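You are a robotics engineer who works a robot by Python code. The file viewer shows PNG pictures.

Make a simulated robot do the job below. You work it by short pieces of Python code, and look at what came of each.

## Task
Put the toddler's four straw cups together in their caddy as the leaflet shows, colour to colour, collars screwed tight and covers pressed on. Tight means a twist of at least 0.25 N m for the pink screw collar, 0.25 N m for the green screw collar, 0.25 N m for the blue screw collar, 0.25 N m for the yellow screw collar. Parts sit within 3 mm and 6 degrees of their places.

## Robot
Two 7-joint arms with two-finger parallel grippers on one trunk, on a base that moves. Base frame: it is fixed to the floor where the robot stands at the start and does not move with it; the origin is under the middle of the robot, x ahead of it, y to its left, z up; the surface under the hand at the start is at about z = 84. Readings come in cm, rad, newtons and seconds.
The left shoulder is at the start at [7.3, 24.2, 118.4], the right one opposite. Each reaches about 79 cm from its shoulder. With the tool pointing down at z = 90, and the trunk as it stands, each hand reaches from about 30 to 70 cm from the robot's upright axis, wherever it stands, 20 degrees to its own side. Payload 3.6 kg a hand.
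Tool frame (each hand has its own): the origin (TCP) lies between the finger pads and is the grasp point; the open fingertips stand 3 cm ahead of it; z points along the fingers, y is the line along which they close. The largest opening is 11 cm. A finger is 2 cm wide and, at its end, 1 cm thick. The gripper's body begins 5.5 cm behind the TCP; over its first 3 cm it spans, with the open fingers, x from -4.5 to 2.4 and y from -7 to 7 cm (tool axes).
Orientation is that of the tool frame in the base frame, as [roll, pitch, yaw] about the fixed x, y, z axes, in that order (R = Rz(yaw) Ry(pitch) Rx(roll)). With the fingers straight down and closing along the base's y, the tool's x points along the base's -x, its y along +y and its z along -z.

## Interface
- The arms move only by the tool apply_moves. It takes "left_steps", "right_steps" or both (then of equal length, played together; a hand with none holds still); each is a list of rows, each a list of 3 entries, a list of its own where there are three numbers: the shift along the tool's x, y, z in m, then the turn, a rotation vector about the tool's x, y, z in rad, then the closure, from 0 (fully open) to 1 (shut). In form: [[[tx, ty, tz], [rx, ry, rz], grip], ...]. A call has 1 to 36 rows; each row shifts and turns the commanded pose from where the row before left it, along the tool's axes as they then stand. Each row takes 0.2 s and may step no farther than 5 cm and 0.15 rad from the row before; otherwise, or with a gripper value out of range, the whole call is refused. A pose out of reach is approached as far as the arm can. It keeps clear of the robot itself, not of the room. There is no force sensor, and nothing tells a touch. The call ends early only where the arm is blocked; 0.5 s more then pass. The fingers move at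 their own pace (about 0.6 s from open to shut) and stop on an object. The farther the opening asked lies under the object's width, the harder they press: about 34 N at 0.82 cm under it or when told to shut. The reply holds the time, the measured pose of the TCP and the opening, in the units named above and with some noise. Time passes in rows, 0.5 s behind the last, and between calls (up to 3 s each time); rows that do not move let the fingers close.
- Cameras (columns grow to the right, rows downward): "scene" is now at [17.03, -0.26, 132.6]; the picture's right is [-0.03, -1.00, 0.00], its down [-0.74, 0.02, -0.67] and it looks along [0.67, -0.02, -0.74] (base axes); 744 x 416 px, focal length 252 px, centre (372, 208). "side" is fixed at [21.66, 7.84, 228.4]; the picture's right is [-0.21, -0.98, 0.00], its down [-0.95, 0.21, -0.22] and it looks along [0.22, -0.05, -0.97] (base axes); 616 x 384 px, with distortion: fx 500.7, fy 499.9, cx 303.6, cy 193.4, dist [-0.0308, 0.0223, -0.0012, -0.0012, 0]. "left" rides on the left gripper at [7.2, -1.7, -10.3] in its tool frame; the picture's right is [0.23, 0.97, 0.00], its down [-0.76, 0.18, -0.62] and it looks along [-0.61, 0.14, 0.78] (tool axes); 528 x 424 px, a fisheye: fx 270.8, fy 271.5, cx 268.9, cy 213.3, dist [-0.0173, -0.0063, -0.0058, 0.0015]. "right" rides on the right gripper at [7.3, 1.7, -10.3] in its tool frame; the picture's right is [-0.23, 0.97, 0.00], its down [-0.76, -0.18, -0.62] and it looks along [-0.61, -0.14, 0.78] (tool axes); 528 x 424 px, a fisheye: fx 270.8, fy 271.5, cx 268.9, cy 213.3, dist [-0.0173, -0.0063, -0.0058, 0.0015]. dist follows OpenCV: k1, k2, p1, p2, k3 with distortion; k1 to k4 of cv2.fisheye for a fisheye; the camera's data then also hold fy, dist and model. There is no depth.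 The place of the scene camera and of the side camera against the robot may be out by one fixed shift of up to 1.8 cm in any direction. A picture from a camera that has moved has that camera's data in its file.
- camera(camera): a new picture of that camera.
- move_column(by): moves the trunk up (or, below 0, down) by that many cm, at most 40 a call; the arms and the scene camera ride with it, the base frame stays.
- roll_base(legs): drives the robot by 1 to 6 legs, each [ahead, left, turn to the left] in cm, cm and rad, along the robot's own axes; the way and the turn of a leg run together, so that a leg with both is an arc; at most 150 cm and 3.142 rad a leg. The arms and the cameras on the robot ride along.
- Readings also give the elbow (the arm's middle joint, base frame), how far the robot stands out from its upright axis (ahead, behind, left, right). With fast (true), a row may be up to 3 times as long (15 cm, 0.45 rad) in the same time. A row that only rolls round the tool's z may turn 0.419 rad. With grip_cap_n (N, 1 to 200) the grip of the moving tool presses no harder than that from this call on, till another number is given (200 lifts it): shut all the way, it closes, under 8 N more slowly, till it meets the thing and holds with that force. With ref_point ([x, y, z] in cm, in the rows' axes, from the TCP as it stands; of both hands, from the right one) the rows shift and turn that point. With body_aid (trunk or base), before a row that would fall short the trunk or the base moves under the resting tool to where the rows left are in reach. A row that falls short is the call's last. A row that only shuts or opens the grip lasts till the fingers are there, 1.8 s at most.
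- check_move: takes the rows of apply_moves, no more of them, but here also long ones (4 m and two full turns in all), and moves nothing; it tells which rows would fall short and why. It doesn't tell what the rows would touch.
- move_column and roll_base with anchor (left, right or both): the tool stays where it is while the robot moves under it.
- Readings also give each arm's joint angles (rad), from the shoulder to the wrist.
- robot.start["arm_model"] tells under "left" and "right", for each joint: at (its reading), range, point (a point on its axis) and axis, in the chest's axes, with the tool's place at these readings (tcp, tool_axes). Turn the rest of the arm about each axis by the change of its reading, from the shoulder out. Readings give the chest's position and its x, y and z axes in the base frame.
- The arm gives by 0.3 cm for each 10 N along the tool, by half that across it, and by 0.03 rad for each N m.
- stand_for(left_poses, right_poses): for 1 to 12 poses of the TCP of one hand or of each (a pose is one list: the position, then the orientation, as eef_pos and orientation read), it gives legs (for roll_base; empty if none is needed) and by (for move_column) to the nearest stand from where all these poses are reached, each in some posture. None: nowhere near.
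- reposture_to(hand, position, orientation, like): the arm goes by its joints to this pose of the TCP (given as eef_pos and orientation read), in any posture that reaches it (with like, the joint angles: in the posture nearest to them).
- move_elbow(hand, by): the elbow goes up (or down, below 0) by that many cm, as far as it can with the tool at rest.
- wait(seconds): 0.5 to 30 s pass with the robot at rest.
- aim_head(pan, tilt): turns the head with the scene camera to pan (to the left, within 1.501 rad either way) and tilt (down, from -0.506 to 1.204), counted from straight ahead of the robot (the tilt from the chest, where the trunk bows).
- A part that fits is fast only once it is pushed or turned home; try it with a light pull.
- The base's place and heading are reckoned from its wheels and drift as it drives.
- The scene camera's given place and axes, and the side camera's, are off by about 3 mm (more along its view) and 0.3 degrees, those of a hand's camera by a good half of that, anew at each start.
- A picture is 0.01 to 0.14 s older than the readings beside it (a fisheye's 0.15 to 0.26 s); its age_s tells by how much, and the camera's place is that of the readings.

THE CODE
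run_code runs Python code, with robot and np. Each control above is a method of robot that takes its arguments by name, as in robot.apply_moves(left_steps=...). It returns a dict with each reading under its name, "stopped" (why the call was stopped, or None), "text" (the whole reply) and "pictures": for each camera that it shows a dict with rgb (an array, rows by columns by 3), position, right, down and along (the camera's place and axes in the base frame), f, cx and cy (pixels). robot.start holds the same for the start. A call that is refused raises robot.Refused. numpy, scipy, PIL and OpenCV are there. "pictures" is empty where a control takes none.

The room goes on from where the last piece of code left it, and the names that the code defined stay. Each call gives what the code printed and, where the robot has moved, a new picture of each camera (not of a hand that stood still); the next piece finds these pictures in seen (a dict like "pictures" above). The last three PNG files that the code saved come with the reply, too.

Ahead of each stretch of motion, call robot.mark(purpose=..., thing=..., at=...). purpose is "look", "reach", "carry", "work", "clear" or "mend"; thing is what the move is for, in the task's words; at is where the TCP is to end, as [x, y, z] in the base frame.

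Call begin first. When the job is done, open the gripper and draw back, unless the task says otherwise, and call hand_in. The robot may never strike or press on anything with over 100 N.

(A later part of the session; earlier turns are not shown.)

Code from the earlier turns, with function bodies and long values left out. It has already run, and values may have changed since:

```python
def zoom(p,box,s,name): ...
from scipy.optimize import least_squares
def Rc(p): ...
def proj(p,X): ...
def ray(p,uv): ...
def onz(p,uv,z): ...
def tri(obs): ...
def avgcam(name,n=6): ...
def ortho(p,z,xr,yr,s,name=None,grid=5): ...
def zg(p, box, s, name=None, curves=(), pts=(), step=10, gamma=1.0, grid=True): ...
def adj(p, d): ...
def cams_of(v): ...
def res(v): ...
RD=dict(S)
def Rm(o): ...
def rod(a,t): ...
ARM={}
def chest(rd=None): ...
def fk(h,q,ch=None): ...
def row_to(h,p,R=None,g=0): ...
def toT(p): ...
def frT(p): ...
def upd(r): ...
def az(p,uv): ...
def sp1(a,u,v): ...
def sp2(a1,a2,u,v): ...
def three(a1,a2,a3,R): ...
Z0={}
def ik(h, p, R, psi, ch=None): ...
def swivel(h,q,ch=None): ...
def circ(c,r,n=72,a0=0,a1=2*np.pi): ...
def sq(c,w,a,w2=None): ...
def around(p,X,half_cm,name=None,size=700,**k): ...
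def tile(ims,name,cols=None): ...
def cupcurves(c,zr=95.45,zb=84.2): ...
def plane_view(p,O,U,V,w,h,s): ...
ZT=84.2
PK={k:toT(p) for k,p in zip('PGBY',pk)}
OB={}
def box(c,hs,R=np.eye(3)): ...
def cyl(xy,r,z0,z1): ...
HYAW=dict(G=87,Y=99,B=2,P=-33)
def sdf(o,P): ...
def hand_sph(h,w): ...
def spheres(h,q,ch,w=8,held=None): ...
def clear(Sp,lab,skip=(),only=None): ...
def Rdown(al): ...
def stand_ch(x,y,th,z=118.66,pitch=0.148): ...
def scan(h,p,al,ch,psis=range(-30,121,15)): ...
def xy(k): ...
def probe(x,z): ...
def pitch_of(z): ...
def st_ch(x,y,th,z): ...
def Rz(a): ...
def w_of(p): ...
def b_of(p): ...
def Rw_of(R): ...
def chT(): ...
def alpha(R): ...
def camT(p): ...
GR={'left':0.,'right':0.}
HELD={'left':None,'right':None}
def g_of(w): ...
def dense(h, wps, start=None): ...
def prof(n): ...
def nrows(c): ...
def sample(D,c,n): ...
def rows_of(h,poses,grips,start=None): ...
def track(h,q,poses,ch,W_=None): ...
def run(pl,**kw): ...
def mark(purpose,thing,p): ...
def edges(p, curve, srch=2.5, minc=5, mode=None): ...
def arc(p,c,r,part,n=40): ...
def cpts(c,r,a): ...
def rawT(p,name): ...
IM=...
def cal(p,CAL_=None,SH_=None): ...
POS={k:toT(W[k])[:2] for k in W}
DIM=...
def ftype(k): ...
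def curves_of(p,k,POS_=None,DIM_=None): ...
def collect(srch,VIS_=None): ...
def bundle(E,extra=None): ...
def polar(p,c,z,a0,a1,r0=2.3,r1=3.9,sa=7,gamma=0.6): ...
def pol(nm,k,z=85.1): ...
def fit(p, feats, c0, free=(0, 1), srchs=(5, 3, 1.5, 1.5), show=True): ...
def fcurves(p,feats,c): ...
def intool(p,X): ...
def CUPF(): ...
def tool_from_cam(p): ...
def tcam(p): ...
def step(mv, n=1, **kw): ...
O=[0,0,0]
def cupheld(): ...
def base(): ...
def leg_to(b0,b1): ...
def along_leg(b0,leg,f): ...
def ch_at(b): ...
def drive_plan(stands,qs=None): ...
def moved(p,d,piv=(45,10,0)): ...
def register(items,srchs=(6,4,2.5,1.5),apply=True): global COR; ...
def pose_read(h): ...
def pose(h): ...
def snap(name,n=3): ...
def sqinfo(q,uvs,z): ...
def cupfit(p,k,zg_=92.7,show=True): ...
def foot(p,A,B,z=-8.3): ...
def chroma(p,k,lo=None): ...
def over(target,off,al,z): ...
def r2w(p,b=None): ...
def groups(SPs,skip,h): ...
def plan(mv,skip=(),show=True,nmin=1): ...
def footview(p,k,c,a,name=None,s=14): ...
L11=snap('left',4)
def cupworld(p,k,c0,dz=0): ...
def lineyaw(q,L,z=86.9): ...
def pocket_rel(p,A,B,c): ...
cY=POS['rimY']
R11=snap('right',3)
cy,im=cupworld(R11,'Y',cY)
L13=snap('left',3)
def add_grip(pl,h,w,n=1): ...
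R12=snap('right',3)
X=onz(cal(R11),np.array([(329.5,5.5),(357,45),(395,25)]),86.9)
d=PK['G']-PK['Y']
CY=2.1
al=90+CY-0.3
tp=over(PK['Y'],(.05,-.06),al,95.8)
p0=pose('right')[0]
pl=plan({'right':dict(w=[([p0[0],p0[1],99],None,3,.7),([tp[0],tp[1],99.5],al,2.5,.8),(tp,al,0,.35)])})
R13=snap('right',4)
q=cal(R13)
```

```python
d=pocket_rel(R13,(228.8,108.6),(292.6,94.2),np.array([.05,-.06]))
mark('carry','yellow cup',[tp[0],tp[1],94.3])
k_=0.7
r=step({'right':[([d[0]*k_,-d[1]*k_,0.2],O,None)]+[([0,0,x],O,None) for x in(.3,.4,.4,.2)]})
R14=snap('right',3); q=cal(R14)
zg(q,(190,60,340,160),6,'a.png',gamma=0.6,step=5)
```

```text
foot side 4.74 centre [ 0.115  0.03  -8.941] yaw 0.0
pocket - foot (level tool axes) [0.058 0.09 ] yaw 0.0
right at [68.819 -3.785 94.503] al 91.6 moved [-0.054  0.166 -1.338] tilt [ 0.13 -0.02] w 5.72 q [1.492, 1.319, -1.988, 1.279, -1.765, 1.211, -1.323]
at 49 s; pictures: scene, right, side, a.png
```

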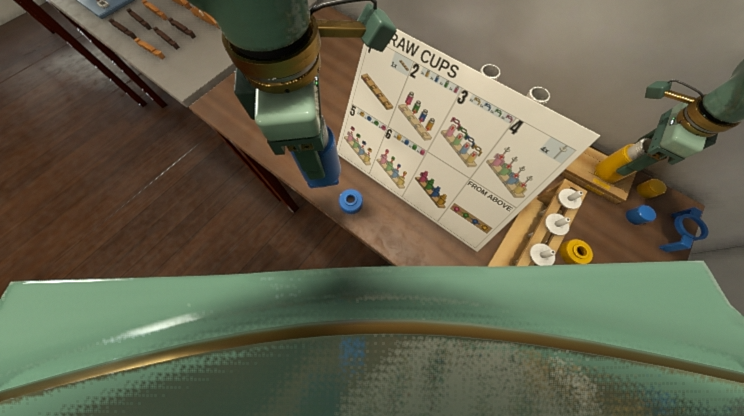

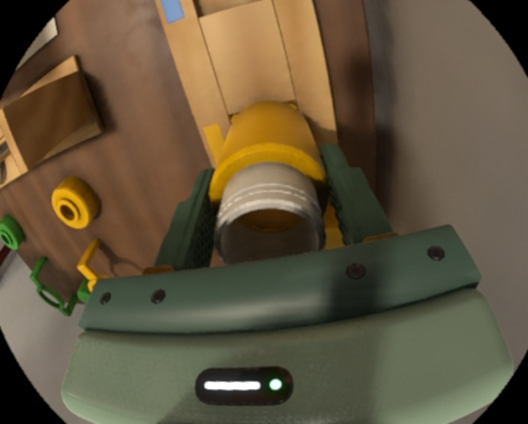

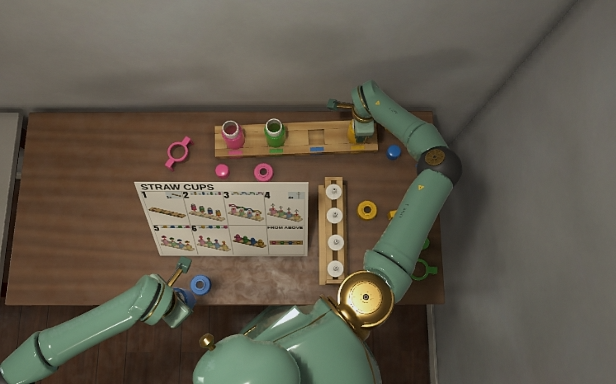

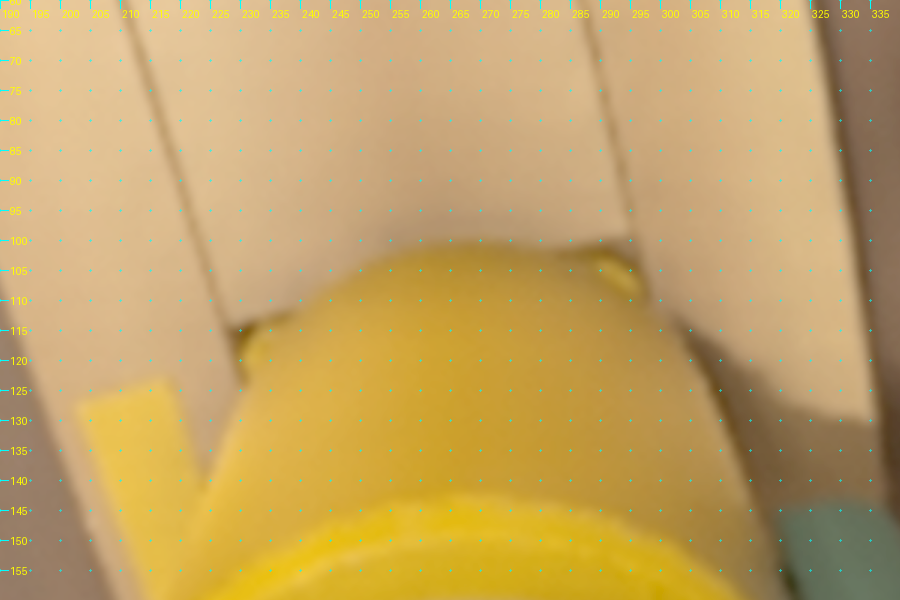

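```python
HELD['right']=None; OB['cupY']=cyl(PK['Y'],2.9,86,97.55); PK['B']=(PK['Y']+PK['G'])/2
def scan2(h,p,ch,psis=range(30,136,15),als=(90,0,-90),keys=('leaflet','wallB','wallR','rack')):
    out=[]
    for ps in psis:
        qs=[q for al in als for q in ik(h,p,Rdown(al),np.radians(ps),ch) if q[5]>0 and q[0]>0]
        if not qs: out.append('    - '); continue
        Sp,lab=spheres(h,qs[0],ch); m=np.array([l in('upper','fore','wrist') for l in lab])
        out.append('%6.1f'%min((sdf(OB[k],Sp[m,:3])-Sp[m,3]).min() for k in keys))
    t,R=ch; sh=t+R@Z0[h][2][1]
    return 'd=%.1f '%np.linalg.norm(np.array(p)+[0,0,19]-sh)+''.join(out)
TA=[(k,list(POS[k])+[z]) for k,z in[('hG',91.4),('hG',102),('hY',91.4),('hB',91.4),('d1',98.5),('d1',110),('d2',98.5),('d2',110),('d3',110),('colG',87.7),('colG',103),('colB',87.7),('colP',87.7),('covP',87.7),('covG',87.7),('covY',87.7)]]+[('pkP',list(PK['P'][:2])+[z]) for z in(98.5,111)]
for st in[(2,17.3,40),(3,20,40),(3,17,30)]:
    print(st); ch=ch_at(np.array([st[0],st[1],np.radians(st[2])]))
    for k,p in TA: print('%5s %5.1f'%(k,p[2]),scan2('right',p,ch))
```

```text
(2, 17.3, 40)
   hG  91.4 d=29.7    9.0   9.4    -     -     -     -     -     - 
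   hG 102.0 d=23.8     -     -     -     -     -     -     -     - 
   hY  91.4 d=36.8   13.5  10.8   9.3   9.3  10.7  13.3    -     - 
   hB  91.4 d=53.7     -     -     -     -     -     -     -     - 
   d1  98.5 d=15.9     -     -     -     -     -     -     -     - 
   d1 110.0 d=9.2     -     -     -     -     -     -     -     - 
   d2  98.5 d=20.4     -     -     -     -     -     -     -     - 
   d2 110.0 d=15.8     -     -     -     -     -     -     -     - 
   d3 110.0 d=22.9     -     -     -     -     -     -     -     - 
 colG  87.7 d=25.8     -     -     -     -     -     -     -     - 
 colG 103.0 d=13.1     -     -     -     -     -     -     -     - 
 colB  87.7 d=46.9     -   10.7  10.7   8.9   5.4   3.6    -     - 
 colP  87.7 d=49.8     -    3.6   3.3   2.5   1.1  -0.6  -1.5    - 
 covP  87.7 d=56.5     -    2.2   2.0   1.4   0.3  -1.2  -3.0    - 
 covG  87.7 d=36.2    9.6   8.7   9.0    -     -     -     -     - 
 covY  87.7 d=58.8    2.9   2.9   2.9   2.9   2.9   2.9   2.9    - 
  pkP  98.5 d=58.0     -    7.4   7.4   7.4   7.4   6.6   4.7    - 
  pkP 111.0 d=56.6     -    7.4   7.4   7.4   7.4   7.4   7.4    - 
(3, 20, 40)
   hG  91.4 d=31.3   11.9    -     -     -     -     -     -     - 
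   hG 102.0 d=25.8     -     -     -     -     -     -     -     - 
   hY  91.4 d=37.6   15.0  12.7  11.6  11.9  13.4    -     -     - 
   hB  91.4 d=54.1     -   10.1    -     -     -     -   10.1    - 
   d1  98.5 d=15.1     -     -     -     -     -     -     -     - 
   d1 110.0 d=7.7     -     -     -     -     -     -     -     - 
   d2  98.5 d=19.5     -     -     -     -     -     -     -     - 
   d2 110.0 d=14.5     -     -     -     -     -     -     -     - 
   d3 110.0 d=21.7     -     -     -     -     -     -     -     - 
 colG  87.7 d=26.6     -     -     -     -     -     -     -     - 
 colG 103.0 d=14.6     -     -     -     -     -     -     -     - 
 colB  87.7 d=44.6     -   10.7  10.7   8.1   4.1   1.9    -     - 
 colP  87.7 d=47.8     -    3.8   3.7   2.9   1.4  -0.4    -     - 
 covP  87.7 d=54.2     -    3.1   3.0   2.4   1.2  -0.8  -3.3    - 
 covG  87.7 d=37.4   11.8  11.3  12.0    -     -     -     -     - 
 covY  87.7 d=58.7    2.9   2.9   2.9   2.9   2.9   2.9   2.9    - 
  pkP  98.5 d=55.8     -    7.4   7.4   7.4   7.4   6.2   3.3    - 
  pkP 111.0 d=54.3     -    7.4   7.4   7.4   7.4   7.4    -     - 
(3, 17, 30)
   hG  91.4 d=28.3    5.8   5.4   6.4    -     -     -     -     - 
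   hG 102.0 d=22.0     -     -     -     -     -     -     -     - 
   hY  91.4 d=36.8   12.4   9.1   7.1   6.6    -     -     -     - 
   hB  91.4 d=54.2     -   10.1  10.1  10.1  10.1  10.1  10.1    - 
   d1  98.5 d=18.1     -     -     -     -     -     -     -     - 
   d1 110.0 d=12.6     -     -     -     -     -     -     -     - 
   d2  98.5 d=22.8     -     -     -     -     -     -     -     - 
   d2 110.0 d=18.7     -     -     -     -     -     -     -     - 
   d3 110.0 d=25.6     -     -     -   11.1  11.1  11.1    -     - 
 colG  87.7 d=25.5     -     -     -     -     -     -     -     - 
 colG 103.0 d=12.5     -     -     -     -     -     -     -     - 
 colB  87.7 d=50.1     -     -   10.7  10.6   7.8   6.6   6.5    - 
 colP  87.7 d=52.9     -    2.7   2.3   1.5   0.2  -1.5  -2.4    - 
 covP  87.7 d=60.0     -   -0.9  -1.1  -1.4  -1.7  -2.0  -2.4    - 
 covG  87.7 d=35.3    7.6   5.9   5.6    -    9.1    -     -     - 
 covY  87.7 d=59.9    2.9   2.9   2.9   2.9   2.9   2.9   2.9    - 
  pkP  98.5 d=61.6     -     -     -     -     -     -     -     - 
  pkP 111.0 d=60.2     -    7.4   7.4   7.4   7.4   7.4   7.4    -
at 49 s; pictures: none, as the robot has not moved
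```

```python
pkR=r2w([42,-13,117]); print(pkR)
mark('clear','yellow cup',pkR)
r=step({'right':[(O,O,8.2)]})
R15=snap('right',3)
p0=pose('right')[0]
pl=plan({'right':dict(w=[([p0[0],p0[1],104],None,3,.8),([58,8,118],110,7),(pkR,150)])})
b=base(); legs=drive_plan([(2.5,16.5,-41)],qs={'right':pl['right']['qs'][-1]})
```

```text
[ 42.213  33.804 117.   ]
right at [68.783 -3.857 94.356] al 91.6 moved [-0.037 -0.072 -0.147] tilt [ 0.05 -0.03] w 8.25 q [1.489, 1.319, -1.99, 1.281, -1.765, 1.206, -1.319]
  right 17 rows (halves): upper:  | hand: cupY 2.7@1, wallB 4.3@5 | finger: cupY 1.2@1, leaflet 3.7@28, caddy 4.9@1
   q end [ 1.86  0.59 -1.67  1.88 -1.98  1.86 -1.25] margin j4 0.48 sw [65, 76, 88, 89, 84, 82, 82] miss 0.00
  arm to arm 4.3 | check: every row is in reach
left (8.57, 's1', 'held') at [ 2.47  16.586] -35 | end (8.57, 's1', 'held') [ 28.976   1.421 114.66 ] -126
right (3.45, 'leaflet', 'finger') at [ 1.884 17.116] 16 | end (5.2, 'wallR', 'upper') [ 25.669 -20.866 117.   ] 70
most forward 2.5 [[ 1.07  -0.688 -1.404]]
at 50 s; pictures: scene, right, side
```

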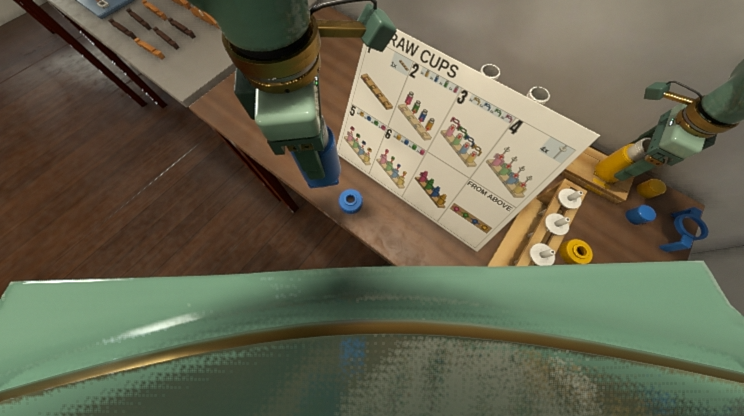

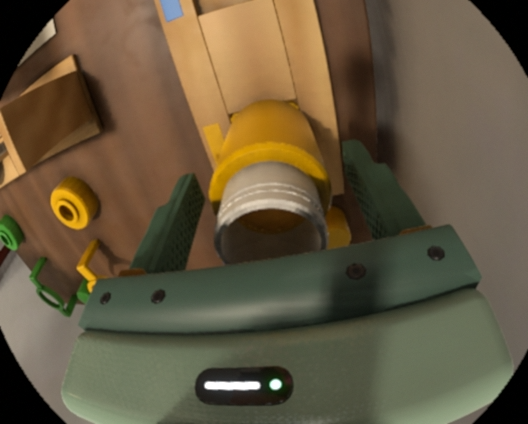

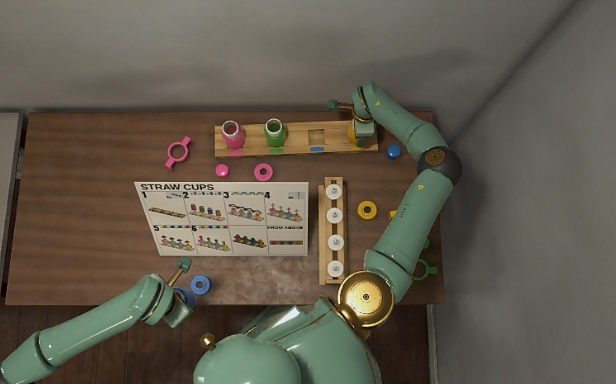

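```python
pl=plan({'right':dict(w=[([p0[0],p0[1],104],None,3,.8),([58,8,118],105,7),(pkR,135)])},show=False)
r=run(pl)
legs=drive_plan([(2.5,16.5,-41)])
mark('carry','blue cup',[29,1.4,114.7])
r=upd(robot.roll_base(legs=legs)); print(r['stopped'],base(),np.degrees(base()[2]))
R16=snap('right'); L14=snap('left')
d=register([(L14,'d2 d3 d4 colY'),(R16,'hG colG covG')],srchs=(8,5,3,2,1.5))
footview(L13,'B',(0,0.05),0,s=12)
```

```text
right at [ 42.158  33.871 116.939] al 134.9 err [-0.055  0.067 -0.061] [ 0.04 -0.08 -0.05] w 8.25 q [1.854, 0.592, -1.663, 1.89, -1.984, 1.871, -0.983] sw 83
left (8.58, 's1', 'held') at [ 2.47  16.586] -35 | end (8.58, 's1', 'held') [ 29.051   1.473 114.674] -126
right (3.4, 'leaflet', 'finger') at [ 1.706 17.149] 28 | end (5.17, 'wallR', 'upper') [ 25.61  -20.752 116.95 ] 54
most forward 2.5 [[ 1.07  -0.688 -1.404]]
None [ 2.738 16.61  -0.711] -40.750714166304306
drift [0.192 0.899] deg 0.98 [('d2', 0.4), ('d3', 0.2), ('d4', 0.2), ('colY', 0.1), ('colY', 0.1), ('hG', 0.2), ('hG', 0.1), ('colG', 0.1), ('colG', 0.3), ('covG', 0.5)]
COR [ 0.03  -0.032  0.01 ]
at 58 s; pictures: scene, right, left, side, a.png
```

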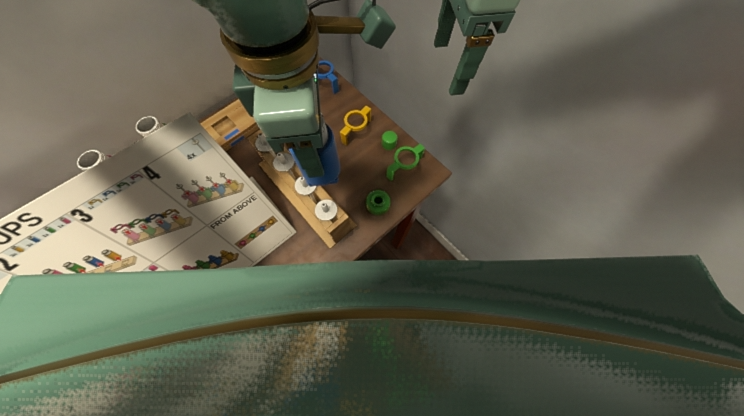

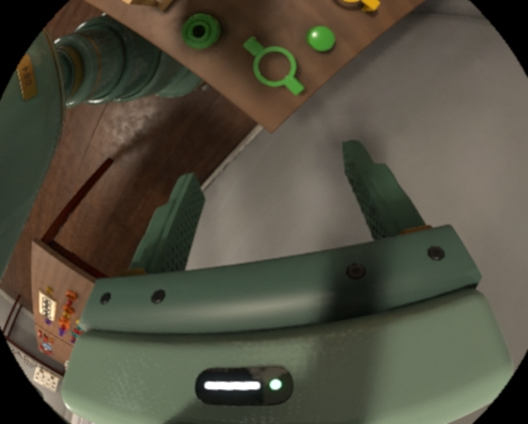

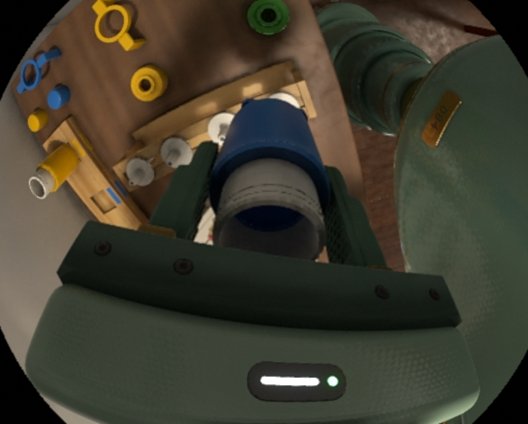

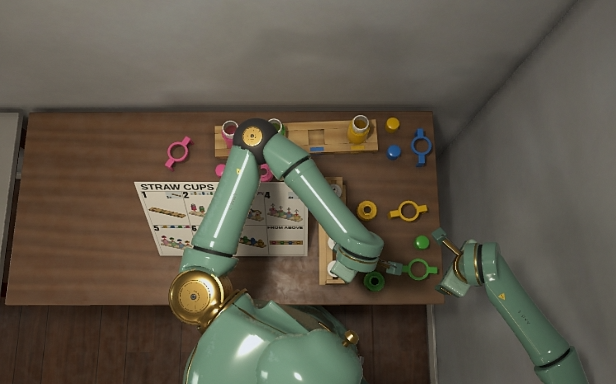

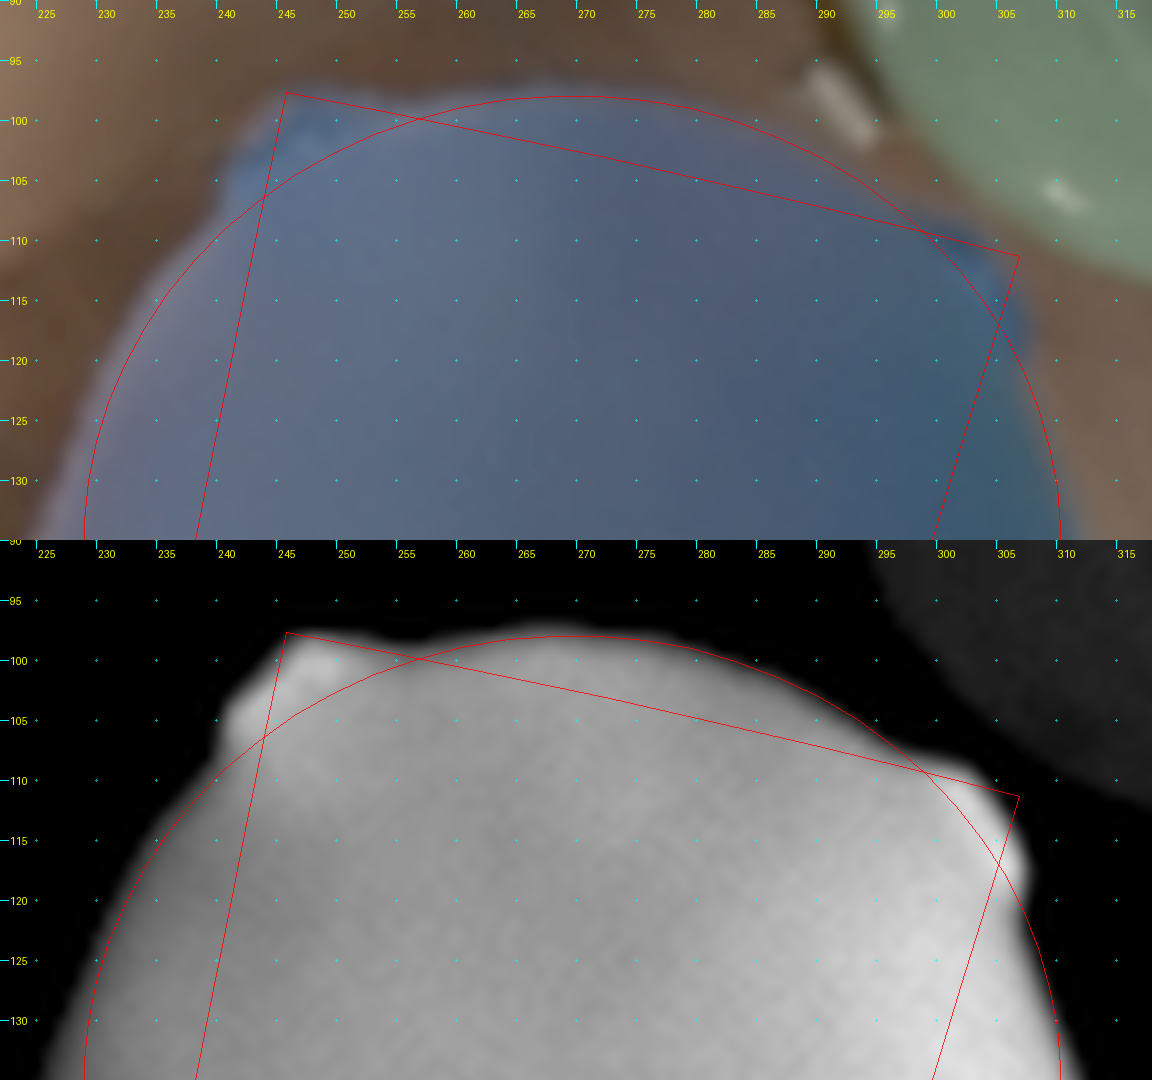

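```python
DIM.update(arm_w=0.8,arm_l=5.4)
def hcurves(p,c,a,z,sides=(1,-1),parts=('far','near'),n=14):
    cc=np.array([c[0],c[1],z]); L=[]
    if 'far' in parts: L.append(cpts(cc,DIM['ring_r'],arc(p,cc,1,'far')))
    if 'near' in parts: L.append(cpts(cc,DIM['ring_i'],arc(p,cc,1,'near')))
    for s in sides:
        for t in(1,-1):
            u=np.linspace(3.2,5.0,n)*s; u=u[::-1] if t*s>0 else u
            L.append(np.c_[u,np.full(n,t*DIM['arm_w']),np.zeros(n)]@Rz(a).T+cc)
    return L
def hfit(p,c,a,z,srchs=(5,3,1.5,1.5),**k):
    x=np.array([c[0],c[1],np.radians(a)])
    for s in srchs:
        cs=hcurves(p,x[:2],x[2],z,**k); E=[edges(p,cv,s) for cv in cs]; loc=[(cv[e[3]]-[x[0],x[1],z])@Rz(x[2]) for cv,e in zip(cs,E)]
        def f(y,parts=False):
            o=[((proj(p,l@Rz(y[2]).T+[y[0],y[1],z])-e[0])*e[1]).sum(1) for l,e in zip(loc,E) if len(l)]; return o if parts else np.concatenate(o)
        x=least_squares(f,x,loss='cauchy',f_scale=.6).x
    print('  handle',x[:2],'yaw %.1f'%np.degrees(x[2]),[(len(o),round(float(np.median(o)),1)) for o in f(x,True)])
    return x[:2],np.degrees(x[2]),around(p,[x[0],x[1],z],6.5,size=700,curves=hcurves(p,x[:2],x[2],z,**k),gamma=.7,grid=False)
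q=moved(cal(R16),d); c_,a_,im=hfit(q,POS['hG'],87,DIM['ring_z'])
c2,a2,im2=hfit(cal(IM['R1']),POS['hY'],99,DIM['ring_z']); tile([im,im2],'a.png')
POS['hG']=c_; HYAW['G']=a_
pB=np.array([68.6,8.4,86.9]); al=-90+2.1-0.5; tp=over(pB,(.03+.4,.11),al,96.5)
pl=plan({'left':dict(w=[([50,-1,113],-102,8),([tp[0],tp[1],108],al,5),(tp,al,0,.55)]),'right':dict(w=[(list(c_)+[98],a_)])})
```

```text
handle [ 29.429 -18.984] yaw 87.4 [(36, 0.0), (40, 0.0), (14, 0.4), (10, 0.9), (14, 0.5), (14, 0.2)]
  handle [ 45.616 -17.278] yaw 98.9 [(34, -0.1), (40, -0.0), (6, 1.1), (14, 0.1), (14, 0.7), (14, 0.5)]
  left 17 rows (halves): upper:  | hand: wallB 4.6@27 | finger:  | held: caddy 1.2@34, table 3.9@34, cupG 5.5@30
   q end [ 1.42  0.76 -1.71  1.1  -2.01  1.48 -0.91] margin j4 0.28 sw [86, 85, 84, 83, 81, 80, 80] miss 0.00
  right 17 rows (halves): upper: wallR 5.1@7 | hand:  | finger: 
   q end [ 1.52  0.45 -1.86  1.72 -2.16  1.49 -1.35] margin j4 0.62 sw [82, 82, 82, 81, 81, 80, 80] miss 0.00
  arm to arm 2.3 | check: every row is in reach
at 58 s; pictures: scene, side, a.png
```

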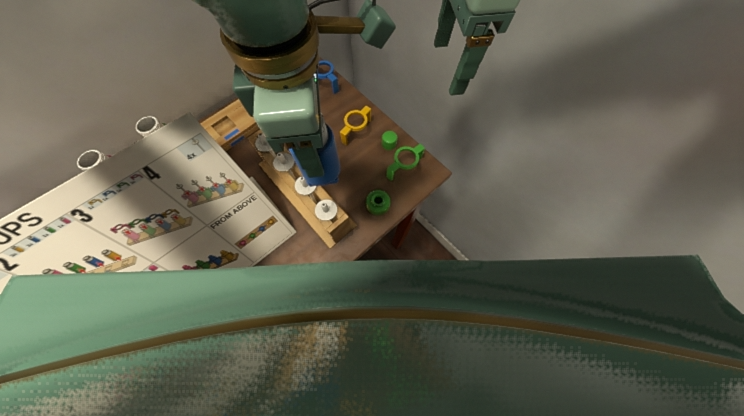

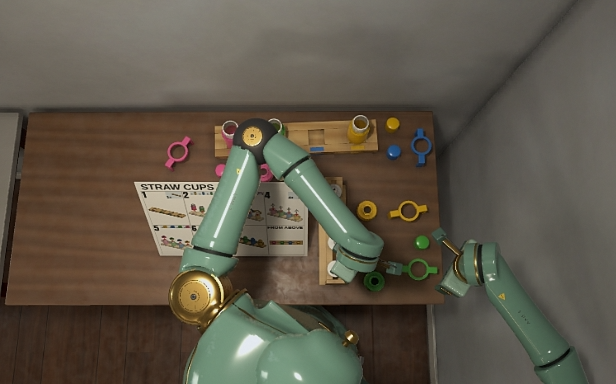

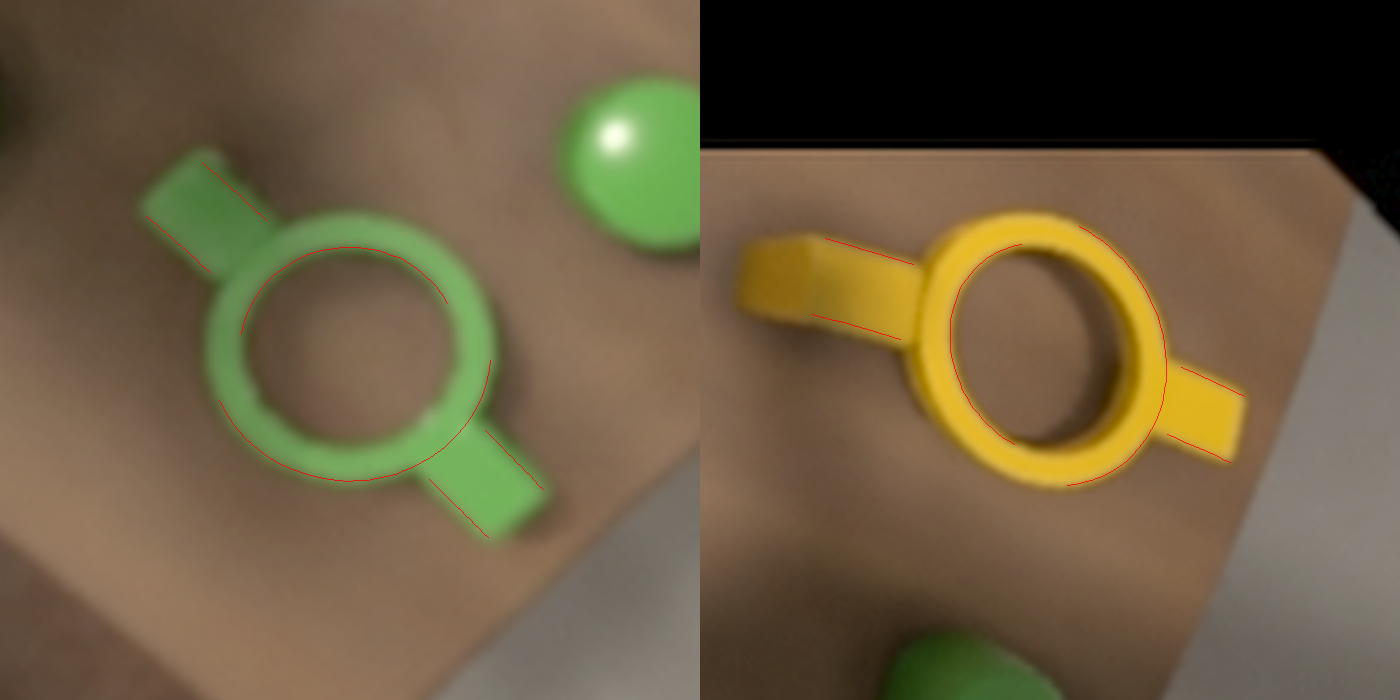

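```python
DIM['arm_w']=0.85
def plan(mv,skip=(),show=True,nmin=1):
    DD={h:dense(h,m['w']) for h,m in mv.items()}; n=max([nrows(DD[h][1])+mv[h].get('delay',0) for h in mv]+[nmin]); out={}; ch=chT(); SP={}
    for h,m in mv.items():
        k=m.get('delay',0); ps=[pose(h)]*k+sample(*DD[h],n-k); g=[GR[h] if m.get('g') is None or i<m.get('at',0)*n else g_of(m['g']) for i in range(n)]
        qs=track(h,RD[h+'_joint angles'],ps,ch); out[h]=dict(poses=ps,rows=rows_of(h,ps,g),g=g[-1],qs=qs)
        ws=[RD[h+'_gripper_width'] if gg==GR[h] else 11*(1-gg) for gg in g]
        qq=[x for a,b in zip([np.array(RD[h+'_joint angles'])]+qs[:-1],qs) for x in((a+b)/2,b)]
        SP[h]=[spheres(h,q,ch,ws[i//2],HELD[h]) for i,q in enumerate(qq)]
        Q=np.array(qs); rg=ARM[h]['rg']; mg=np.minimum(Q-rg[:,0],rg[:,1]-Q).min(0); out[h]['miss']=max(np.linalg.norm(fk(h,q,ch)[0]-p[0]) for q,p in zip(qs,ps))
        out[h]['arm']=min(clear(s,l,skip,('upper','fore','wrist','hand','cam'))[0] for s,l in SP[h])
        if show:
            print(' ',h,n,'rows (halves):',groups(SP[h],skip,h))
            print('   q end',qs[-1].round(2),'margin j%d %.2f'%(mg.argmin()+1,mg.min()),'sw',[int(np.degrees(swivel(h,q,ch))) for q in qs[::max(1,n//5)]+qs[-1:]],'miss %.2f'%out[h]['miss'])
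    for h in ARM:
        if h not in SP: SP[h]=[spheres(h,RD[h+'_joint angles'],ch,RD[h+'_gripper_width'],HELD[h])]*(2*n)
    aa=min((np.linalg.norm(a[0][:,None,:3]-b[0][None,:,:3],axis=2)-a[0][:,3:]-b[0][:,3]).min() for a,b in zip(SP['left'],SP['right']))
    ck=robot.check_move(**{h+'_steps':o['rows'][:36] for h,o in out.items()})['text']
    if show: print('  arm to arm %.1f'%aa,'| check:',ck)
    for o in out.values(): o['ok']=aa>2.5 and 'every row is in reach' in ck and o['arm']>1.5
    return out
def go(pl,purpose,thing,**kw):
    assert all(o['ok'] for o in pl.values()),'plan not clear'
    mark(purpose,thing,next(iter(pl.values()))['poses'][-1][0]); return run(pl,**kw)
pl=plan({'left':dict(w=[([50,-1,113],-102,8),([tp[0],tp[1],108],al,5),(tp,al,0,.55)]),'right':dict(w=[(list(c_)+[98],a_)],delay=5)})
r=go(pl,'carry','blue cup')
L15=snap('left',4); R17=snap('right',3); q=cal(L15)
zg(q,(200,50,350,150),8,'a.png',curves=[sq(pB,4.75,np.radians(CY))],gamma=0.6,step=5)
c_,a_,im=hfit(cal(R17),c_,a_,DIM['ring_z']); im.save('b.png')
```

```text
left 17 rows (halves): upper:  | hand: wallB 4.6@27 | finger:  | held: caddy 1.2@34, table 3.9@34, cupG 5.5@30
   q end [ 1.42  0.76 -1.71  1.1  -2.01  1.48 -0.91] margin j4 0.28 sw [86, 85, 84, 83, 81, 80, 80] miss 0.00
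  right 17 rows (halves): upper: wallR 5.1@16 | hand:  | finger: 
   q end [ 1.52  0.45 -1.86  1.72 -2.16  1.49 -1.35] margin j4 0.62 sw [82, 82, 82, 82, 81, 80, 80] miss 0.00
  arm to arm 3.3 | check: every row is in reach
left at [68.49   8.826 96.476] al -88.6 err [ 0.012 -0.001 -0.024] [ 0.01 -0.13 -0.17] w 5.75 q [1.422, 0.756, -1.719, 1.1, -2.004, 1.471, -0.909] sw 80
right at [ 29.334 -18.961  97.894] al 87.6 err [-0.095  0.023 -0.106] [-0.01  0.24  0.22] w 8.25 q [1.527, 0.449, -1.868, 1.719, -2.152, 1.484, -1.353] sw 80
  handle [ 29.37  -19.025] yaw 86.9 [(40, -0.0), (40, 0.0), (14, -0.1), (13, -0.2), (12, 0.1), (3, 0.0)]
at 62 s; pictures: scene, right, left, side, a.png, b.png
```

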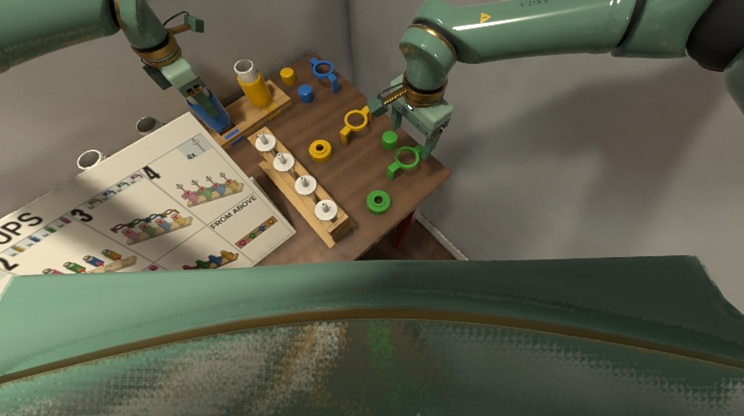

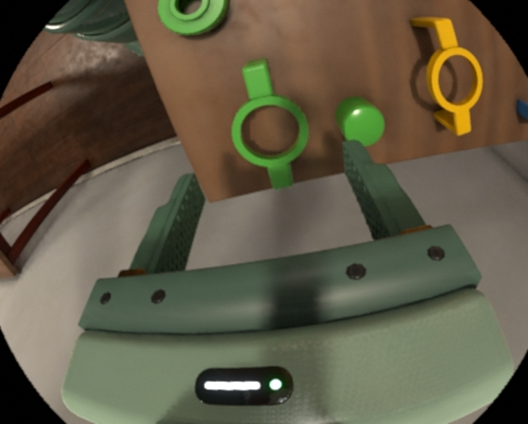

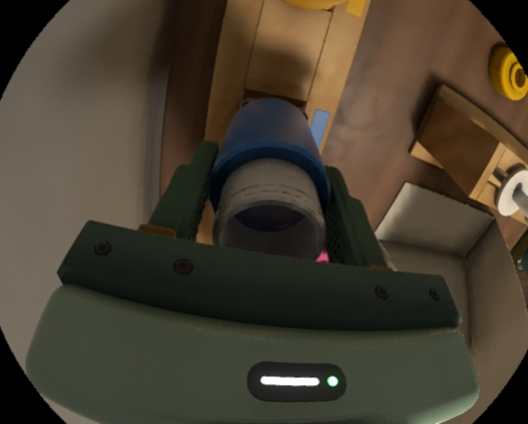

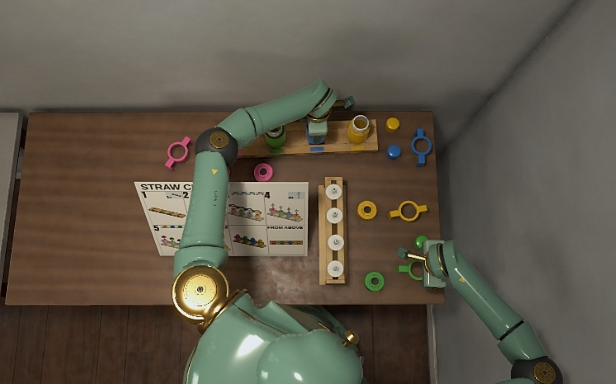

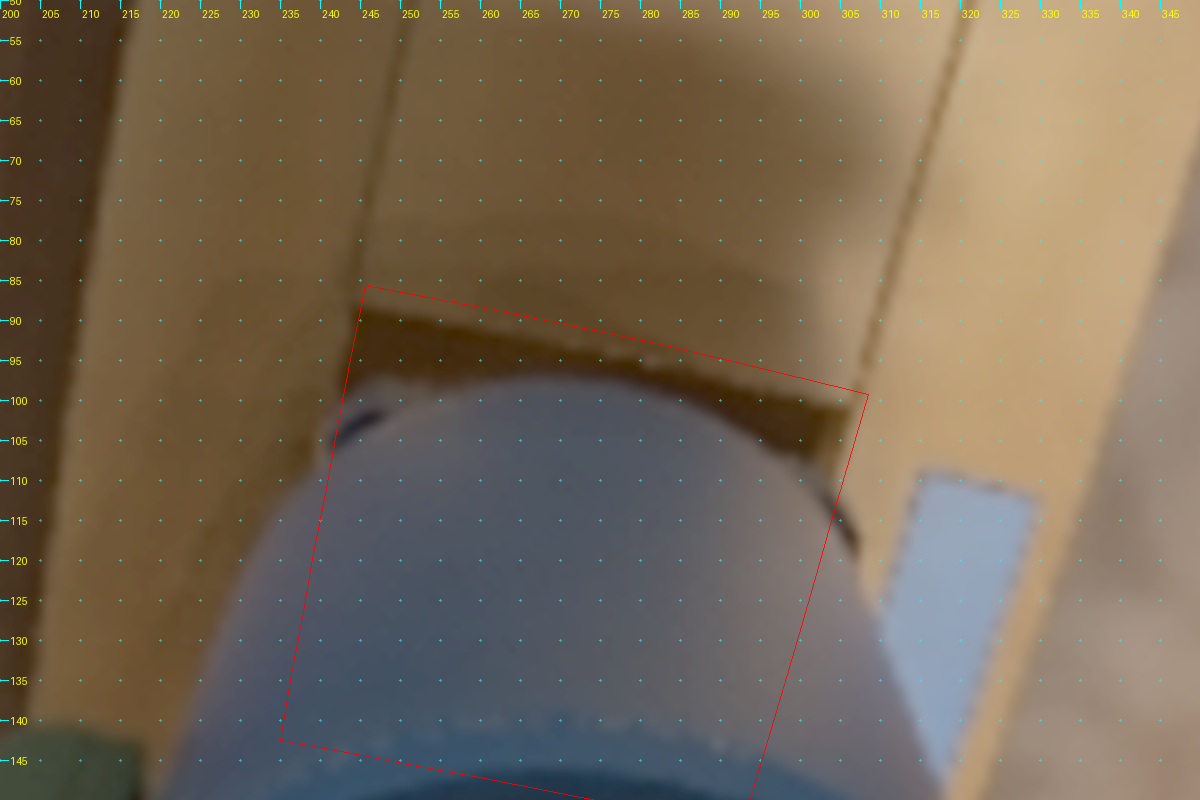

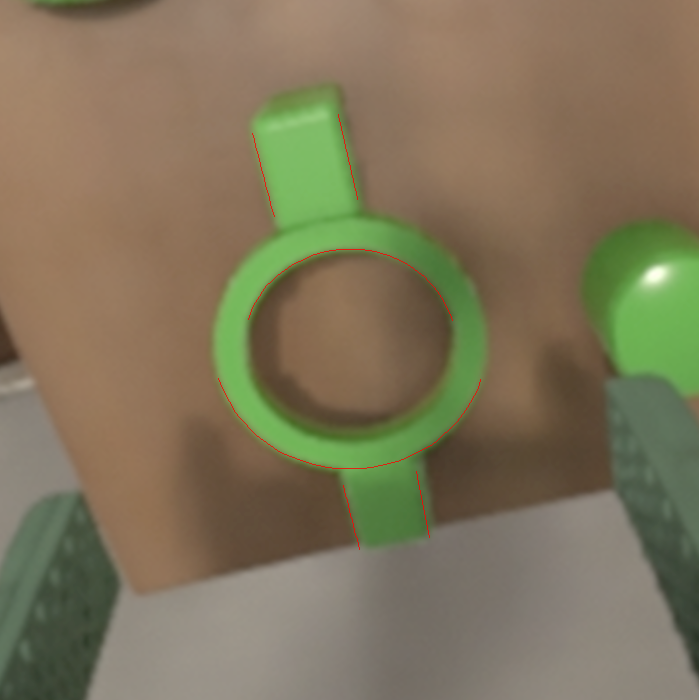

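```python
POS['hG']=c_; HYAW['G']=a_
d=pocket_rel(L15,(243.7,88.3),(306.8,101.7),np.array([.03,.11]))
PK['B']=onz(q,np.array([(243.7,88.3),(306.8,101.7)]),86.9).mean(0)+2.375*np.array([-np.sin(np.radians(2)),np.cos(np.radians(2)),0]); print(PK)
mark('carry','blue cup',[PK['B'][0],PK['B'][1],94.3])
r=step({'left':[([d[0]*.5,-d[1]*.5,0.3],O,None),([d[0]*.5,-d[1]*.5,0.4],O,None)]+[([0,0,x],O,None) for x in(.35,.45,.45,.2)]})
L16=snap('left',3)
zg(cal(L16),(200,60,350,150),6,'a.png',gamma=0.6,step=5)
def tipc(w): return [np.array([[x,s*w/2,z] for x,z in[(1,0),(1,-3),(-1,-3),(-1,0)]],float) for s in(1,-1)]
tile([zg(tcam(R17),(150,125,400,240),5.5,curves=tipc(8.25),gamma=.7),zg(tcam(L11),(150,125,400,240),5.5,curves=tipc(8.23),gamma=.6)],'b.png',1)
```

```text
foot side 4.78 centre [ 0.195  0.167 -9.576] yaw 0.7
pocket - foot (level tool axes) [0.179 0.057] yaw 0.7
{'P': array([67.898, 32.444, 86.9  ]), 'G': array([68.07, 20.35, 86.9 ]), 'B': array([68.69 ,  8.624, 86.9  ]), 'Y': array([68.84, -3.87, 86.9 ])}
left at [68.552  8.59  94.433] al -88.6 moved [ 0.062 -0.236 -2.043] tilt [-0.01 -0.2 ] w 5.75 q [1.381, 0.723, -1.712, 1.042, -1.995, 1.429, -0.915]
at 63 s; pictures: scene, left, side, a.png, b.png
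```

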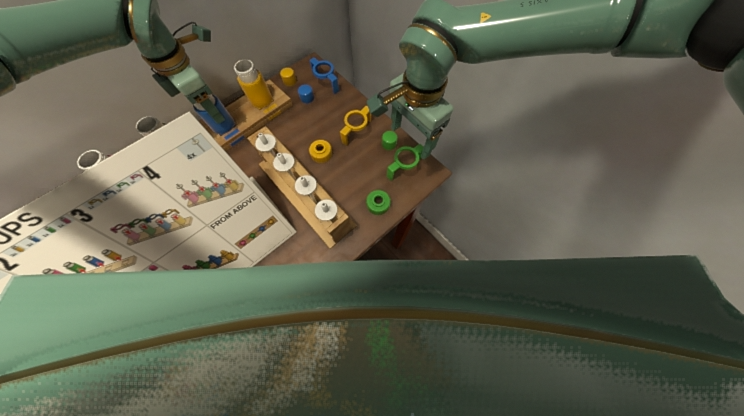

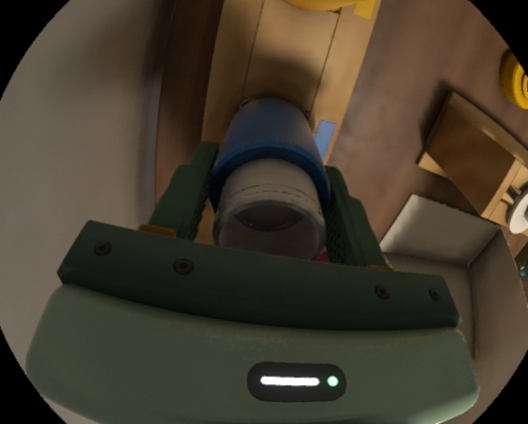

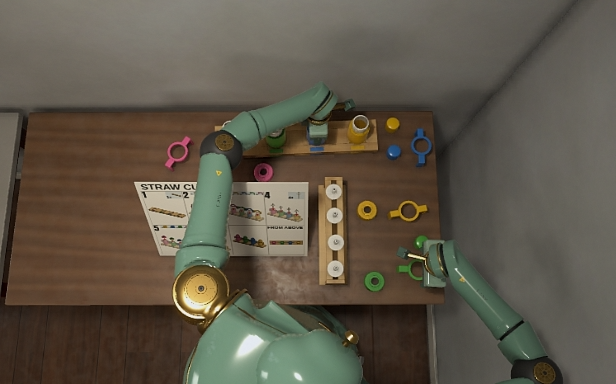

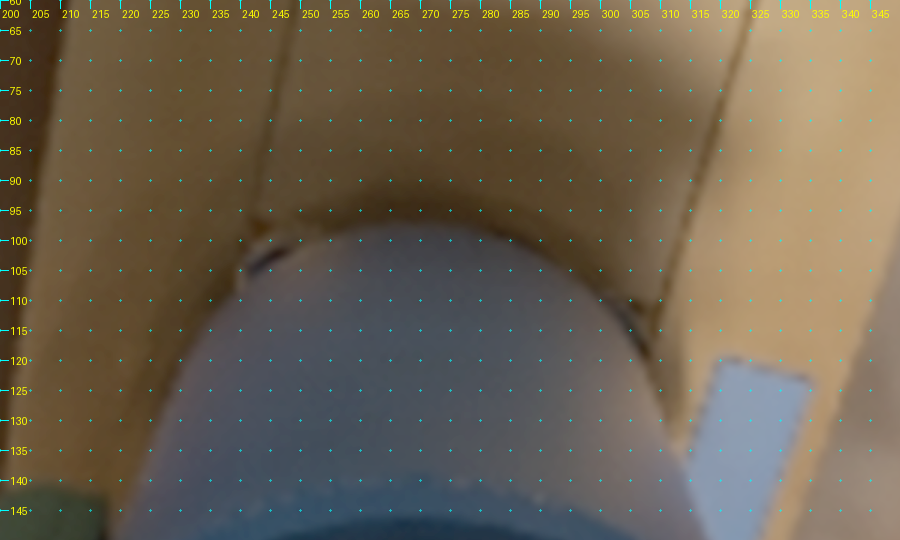

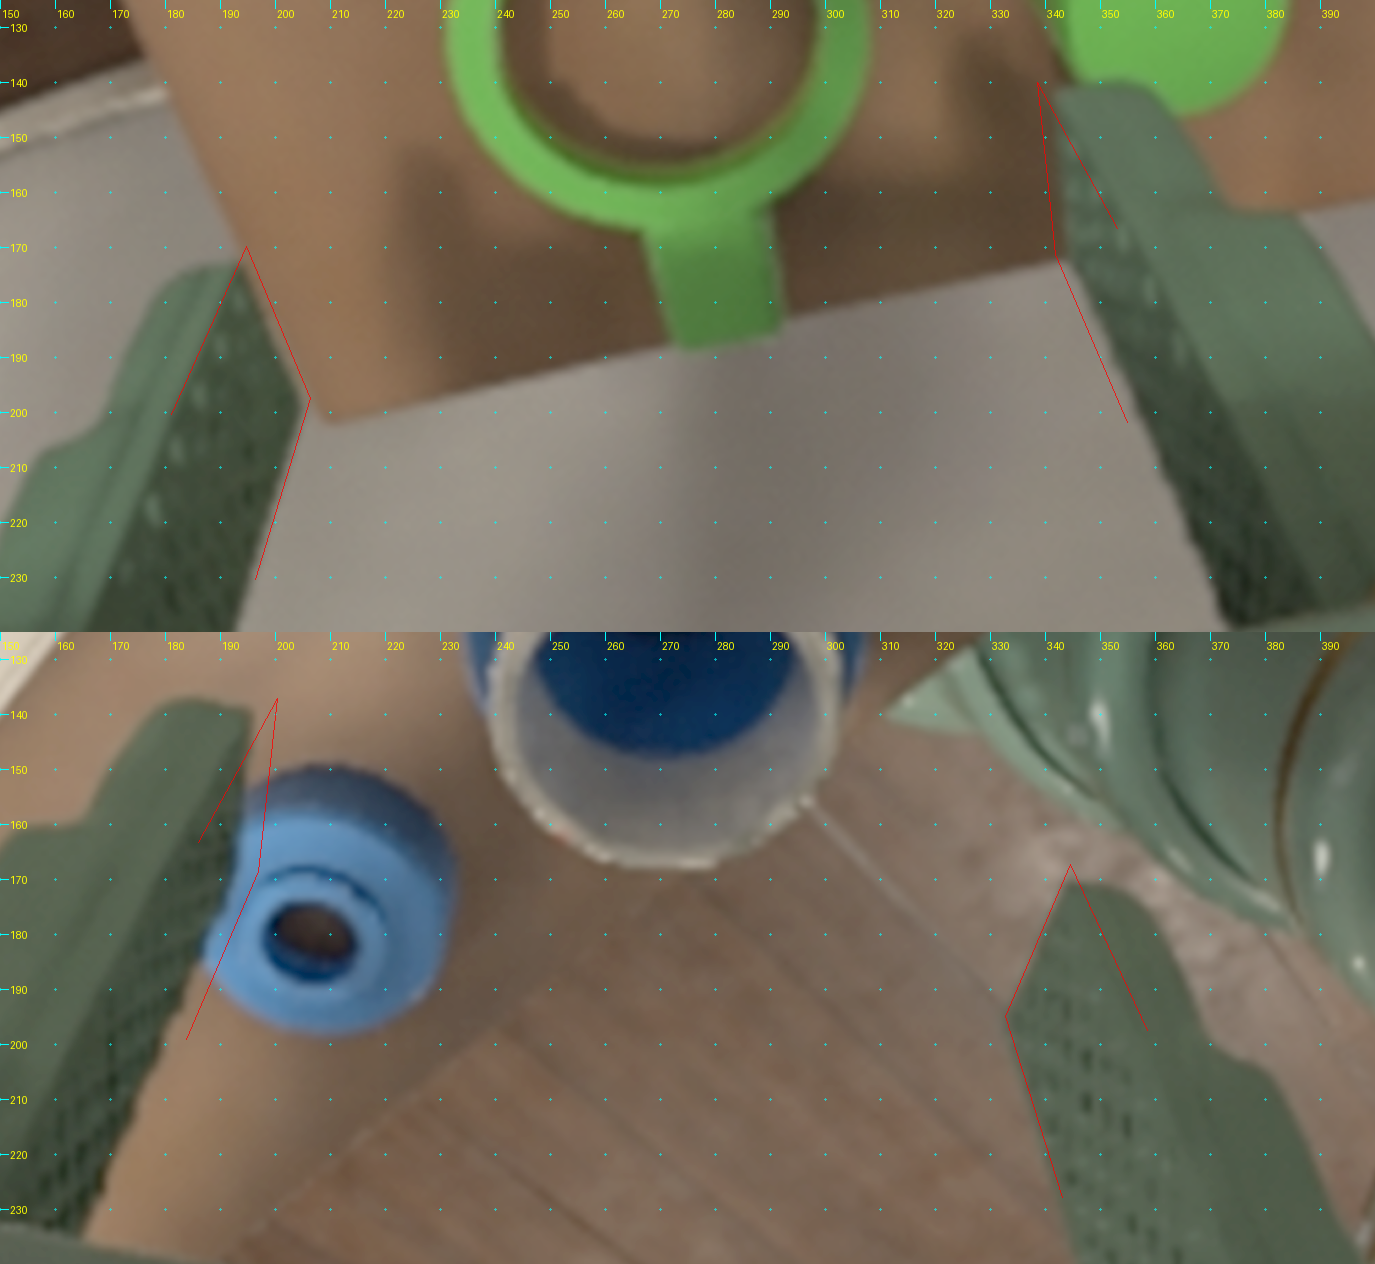

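```python
HELD['left']=None; OB['cupB']=cyl(PK['B'],2.9,86,97.55); TIP=2.8
c_,a_,im=hfit(cal(IM['S0']),POS['hP'],-35,DIM['ring_z'],srchs=(2.5,1.5,1.5)); POS['hP']=c_; HYAW['P']=a_
c2,a2,im2=hfit(cal(IM['S0']),POS['hB'],2,DIM['ring_z'],srchs=(2.5,1.5,1.5)); POS['hB']=c2; HYAW['B']=a2; HYAW['Y']=98.9
for k in 'PGBY': OB['h'+k]=box(list(POS['h'+k])+[86.75],[5.5,0.9,2.4],Rz(np.radians(HYAW[k]))); OB['hr'+k]=cyl(POS['h'+k],2.9,88.5,89.2)
for k in 'PGBY': OB['col'+k]=cyl(POS['col'+k],2.7,ZT,87.1); OB['cov'+k]=cyl(POS['cov'+k],1.9,ZT,87.5)
mark('clear','blue cup',list(c_)+[98])
r=step({'left':[(O,O,8.2)]})
L17=snap('left',3)
p0=pose('left')[0]
pl=plan({'left':dict(w=[([p0[0],p0[1],106],None,3.5,.8),([64,42,106],-45,6),(list(c_)+[98],a_)]),'right':dict(w=[(list(POS['hG'])+[91.05],HYAW['G'],0,.6)],delay=8)},skip=('hG','hrG'))
q_=track('left',pl['left']['qs'][-1],[(np.r_[c_,z],Rdown(a_)) for z in np.linspace(98,91,6)],chT())[-1]; print(q_,np.degrees(swivel('left',q_,chT())),groups([spheres('left',q_,chT(),8.2)],(),'left'))
```

```text
handle [62.816 48.249] yaw -42.1 [(37, -0.1), (34, -0.1), (2, -1.1), (11, -0.0), (14, 0.1), (14, 0.1)]
  handle [ 65.175 -21.677] yaw -0.4 [(33, 0.2), (40, -0.1), (14, 0.1), (14, -0.2), (14, 0.3), (14, -0.0)]
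left at [68.465  8.557 94.443] al -88.6 moved [-0.087 -0.033  0.01 ] tilt [-0.03 -0.24] w 8.24 q [1.379, 0.723, -1.712, 1.045, -1.997, 1.428, -0.911]
  left 16 rows (halves): upper:  | hand: cupB 2.8@1, wallB 4.6@1, cupG 5.8@1 | finger: cupB 1.0@2, caddy 4.9@1, cupP 5.4@18
   q end [ 1.6   1.79 -1.98  1.6  -1.95  1.33 -0.6 ] margin j3 0.58 sw [79, 80, 82, 83, 78, 70, 70] miss 0.00
  right 16 rows (halves): upper:  | hand:  | finger: covG 1.2@32, table 3.8@32
   q end [ 1.39  0.41 -1.9   1.6  -2.22  1.37 -1.33] margin j5 0.65 sw [80, 80, 80, 80, 80, 80, 80] miss 0.00
  arm to arm 32.3 | check: every row is in reach
[ 1.562  1.643 -2.221  1.461 -1.735  1.    -0.518] 55.87499764299304 upper: leaflet 5.1@1 | hand:  | finger: hrP 1.2@1, hP 3.2@1, table 3.8@1
at 64 s; pictures: scene, left, side
```

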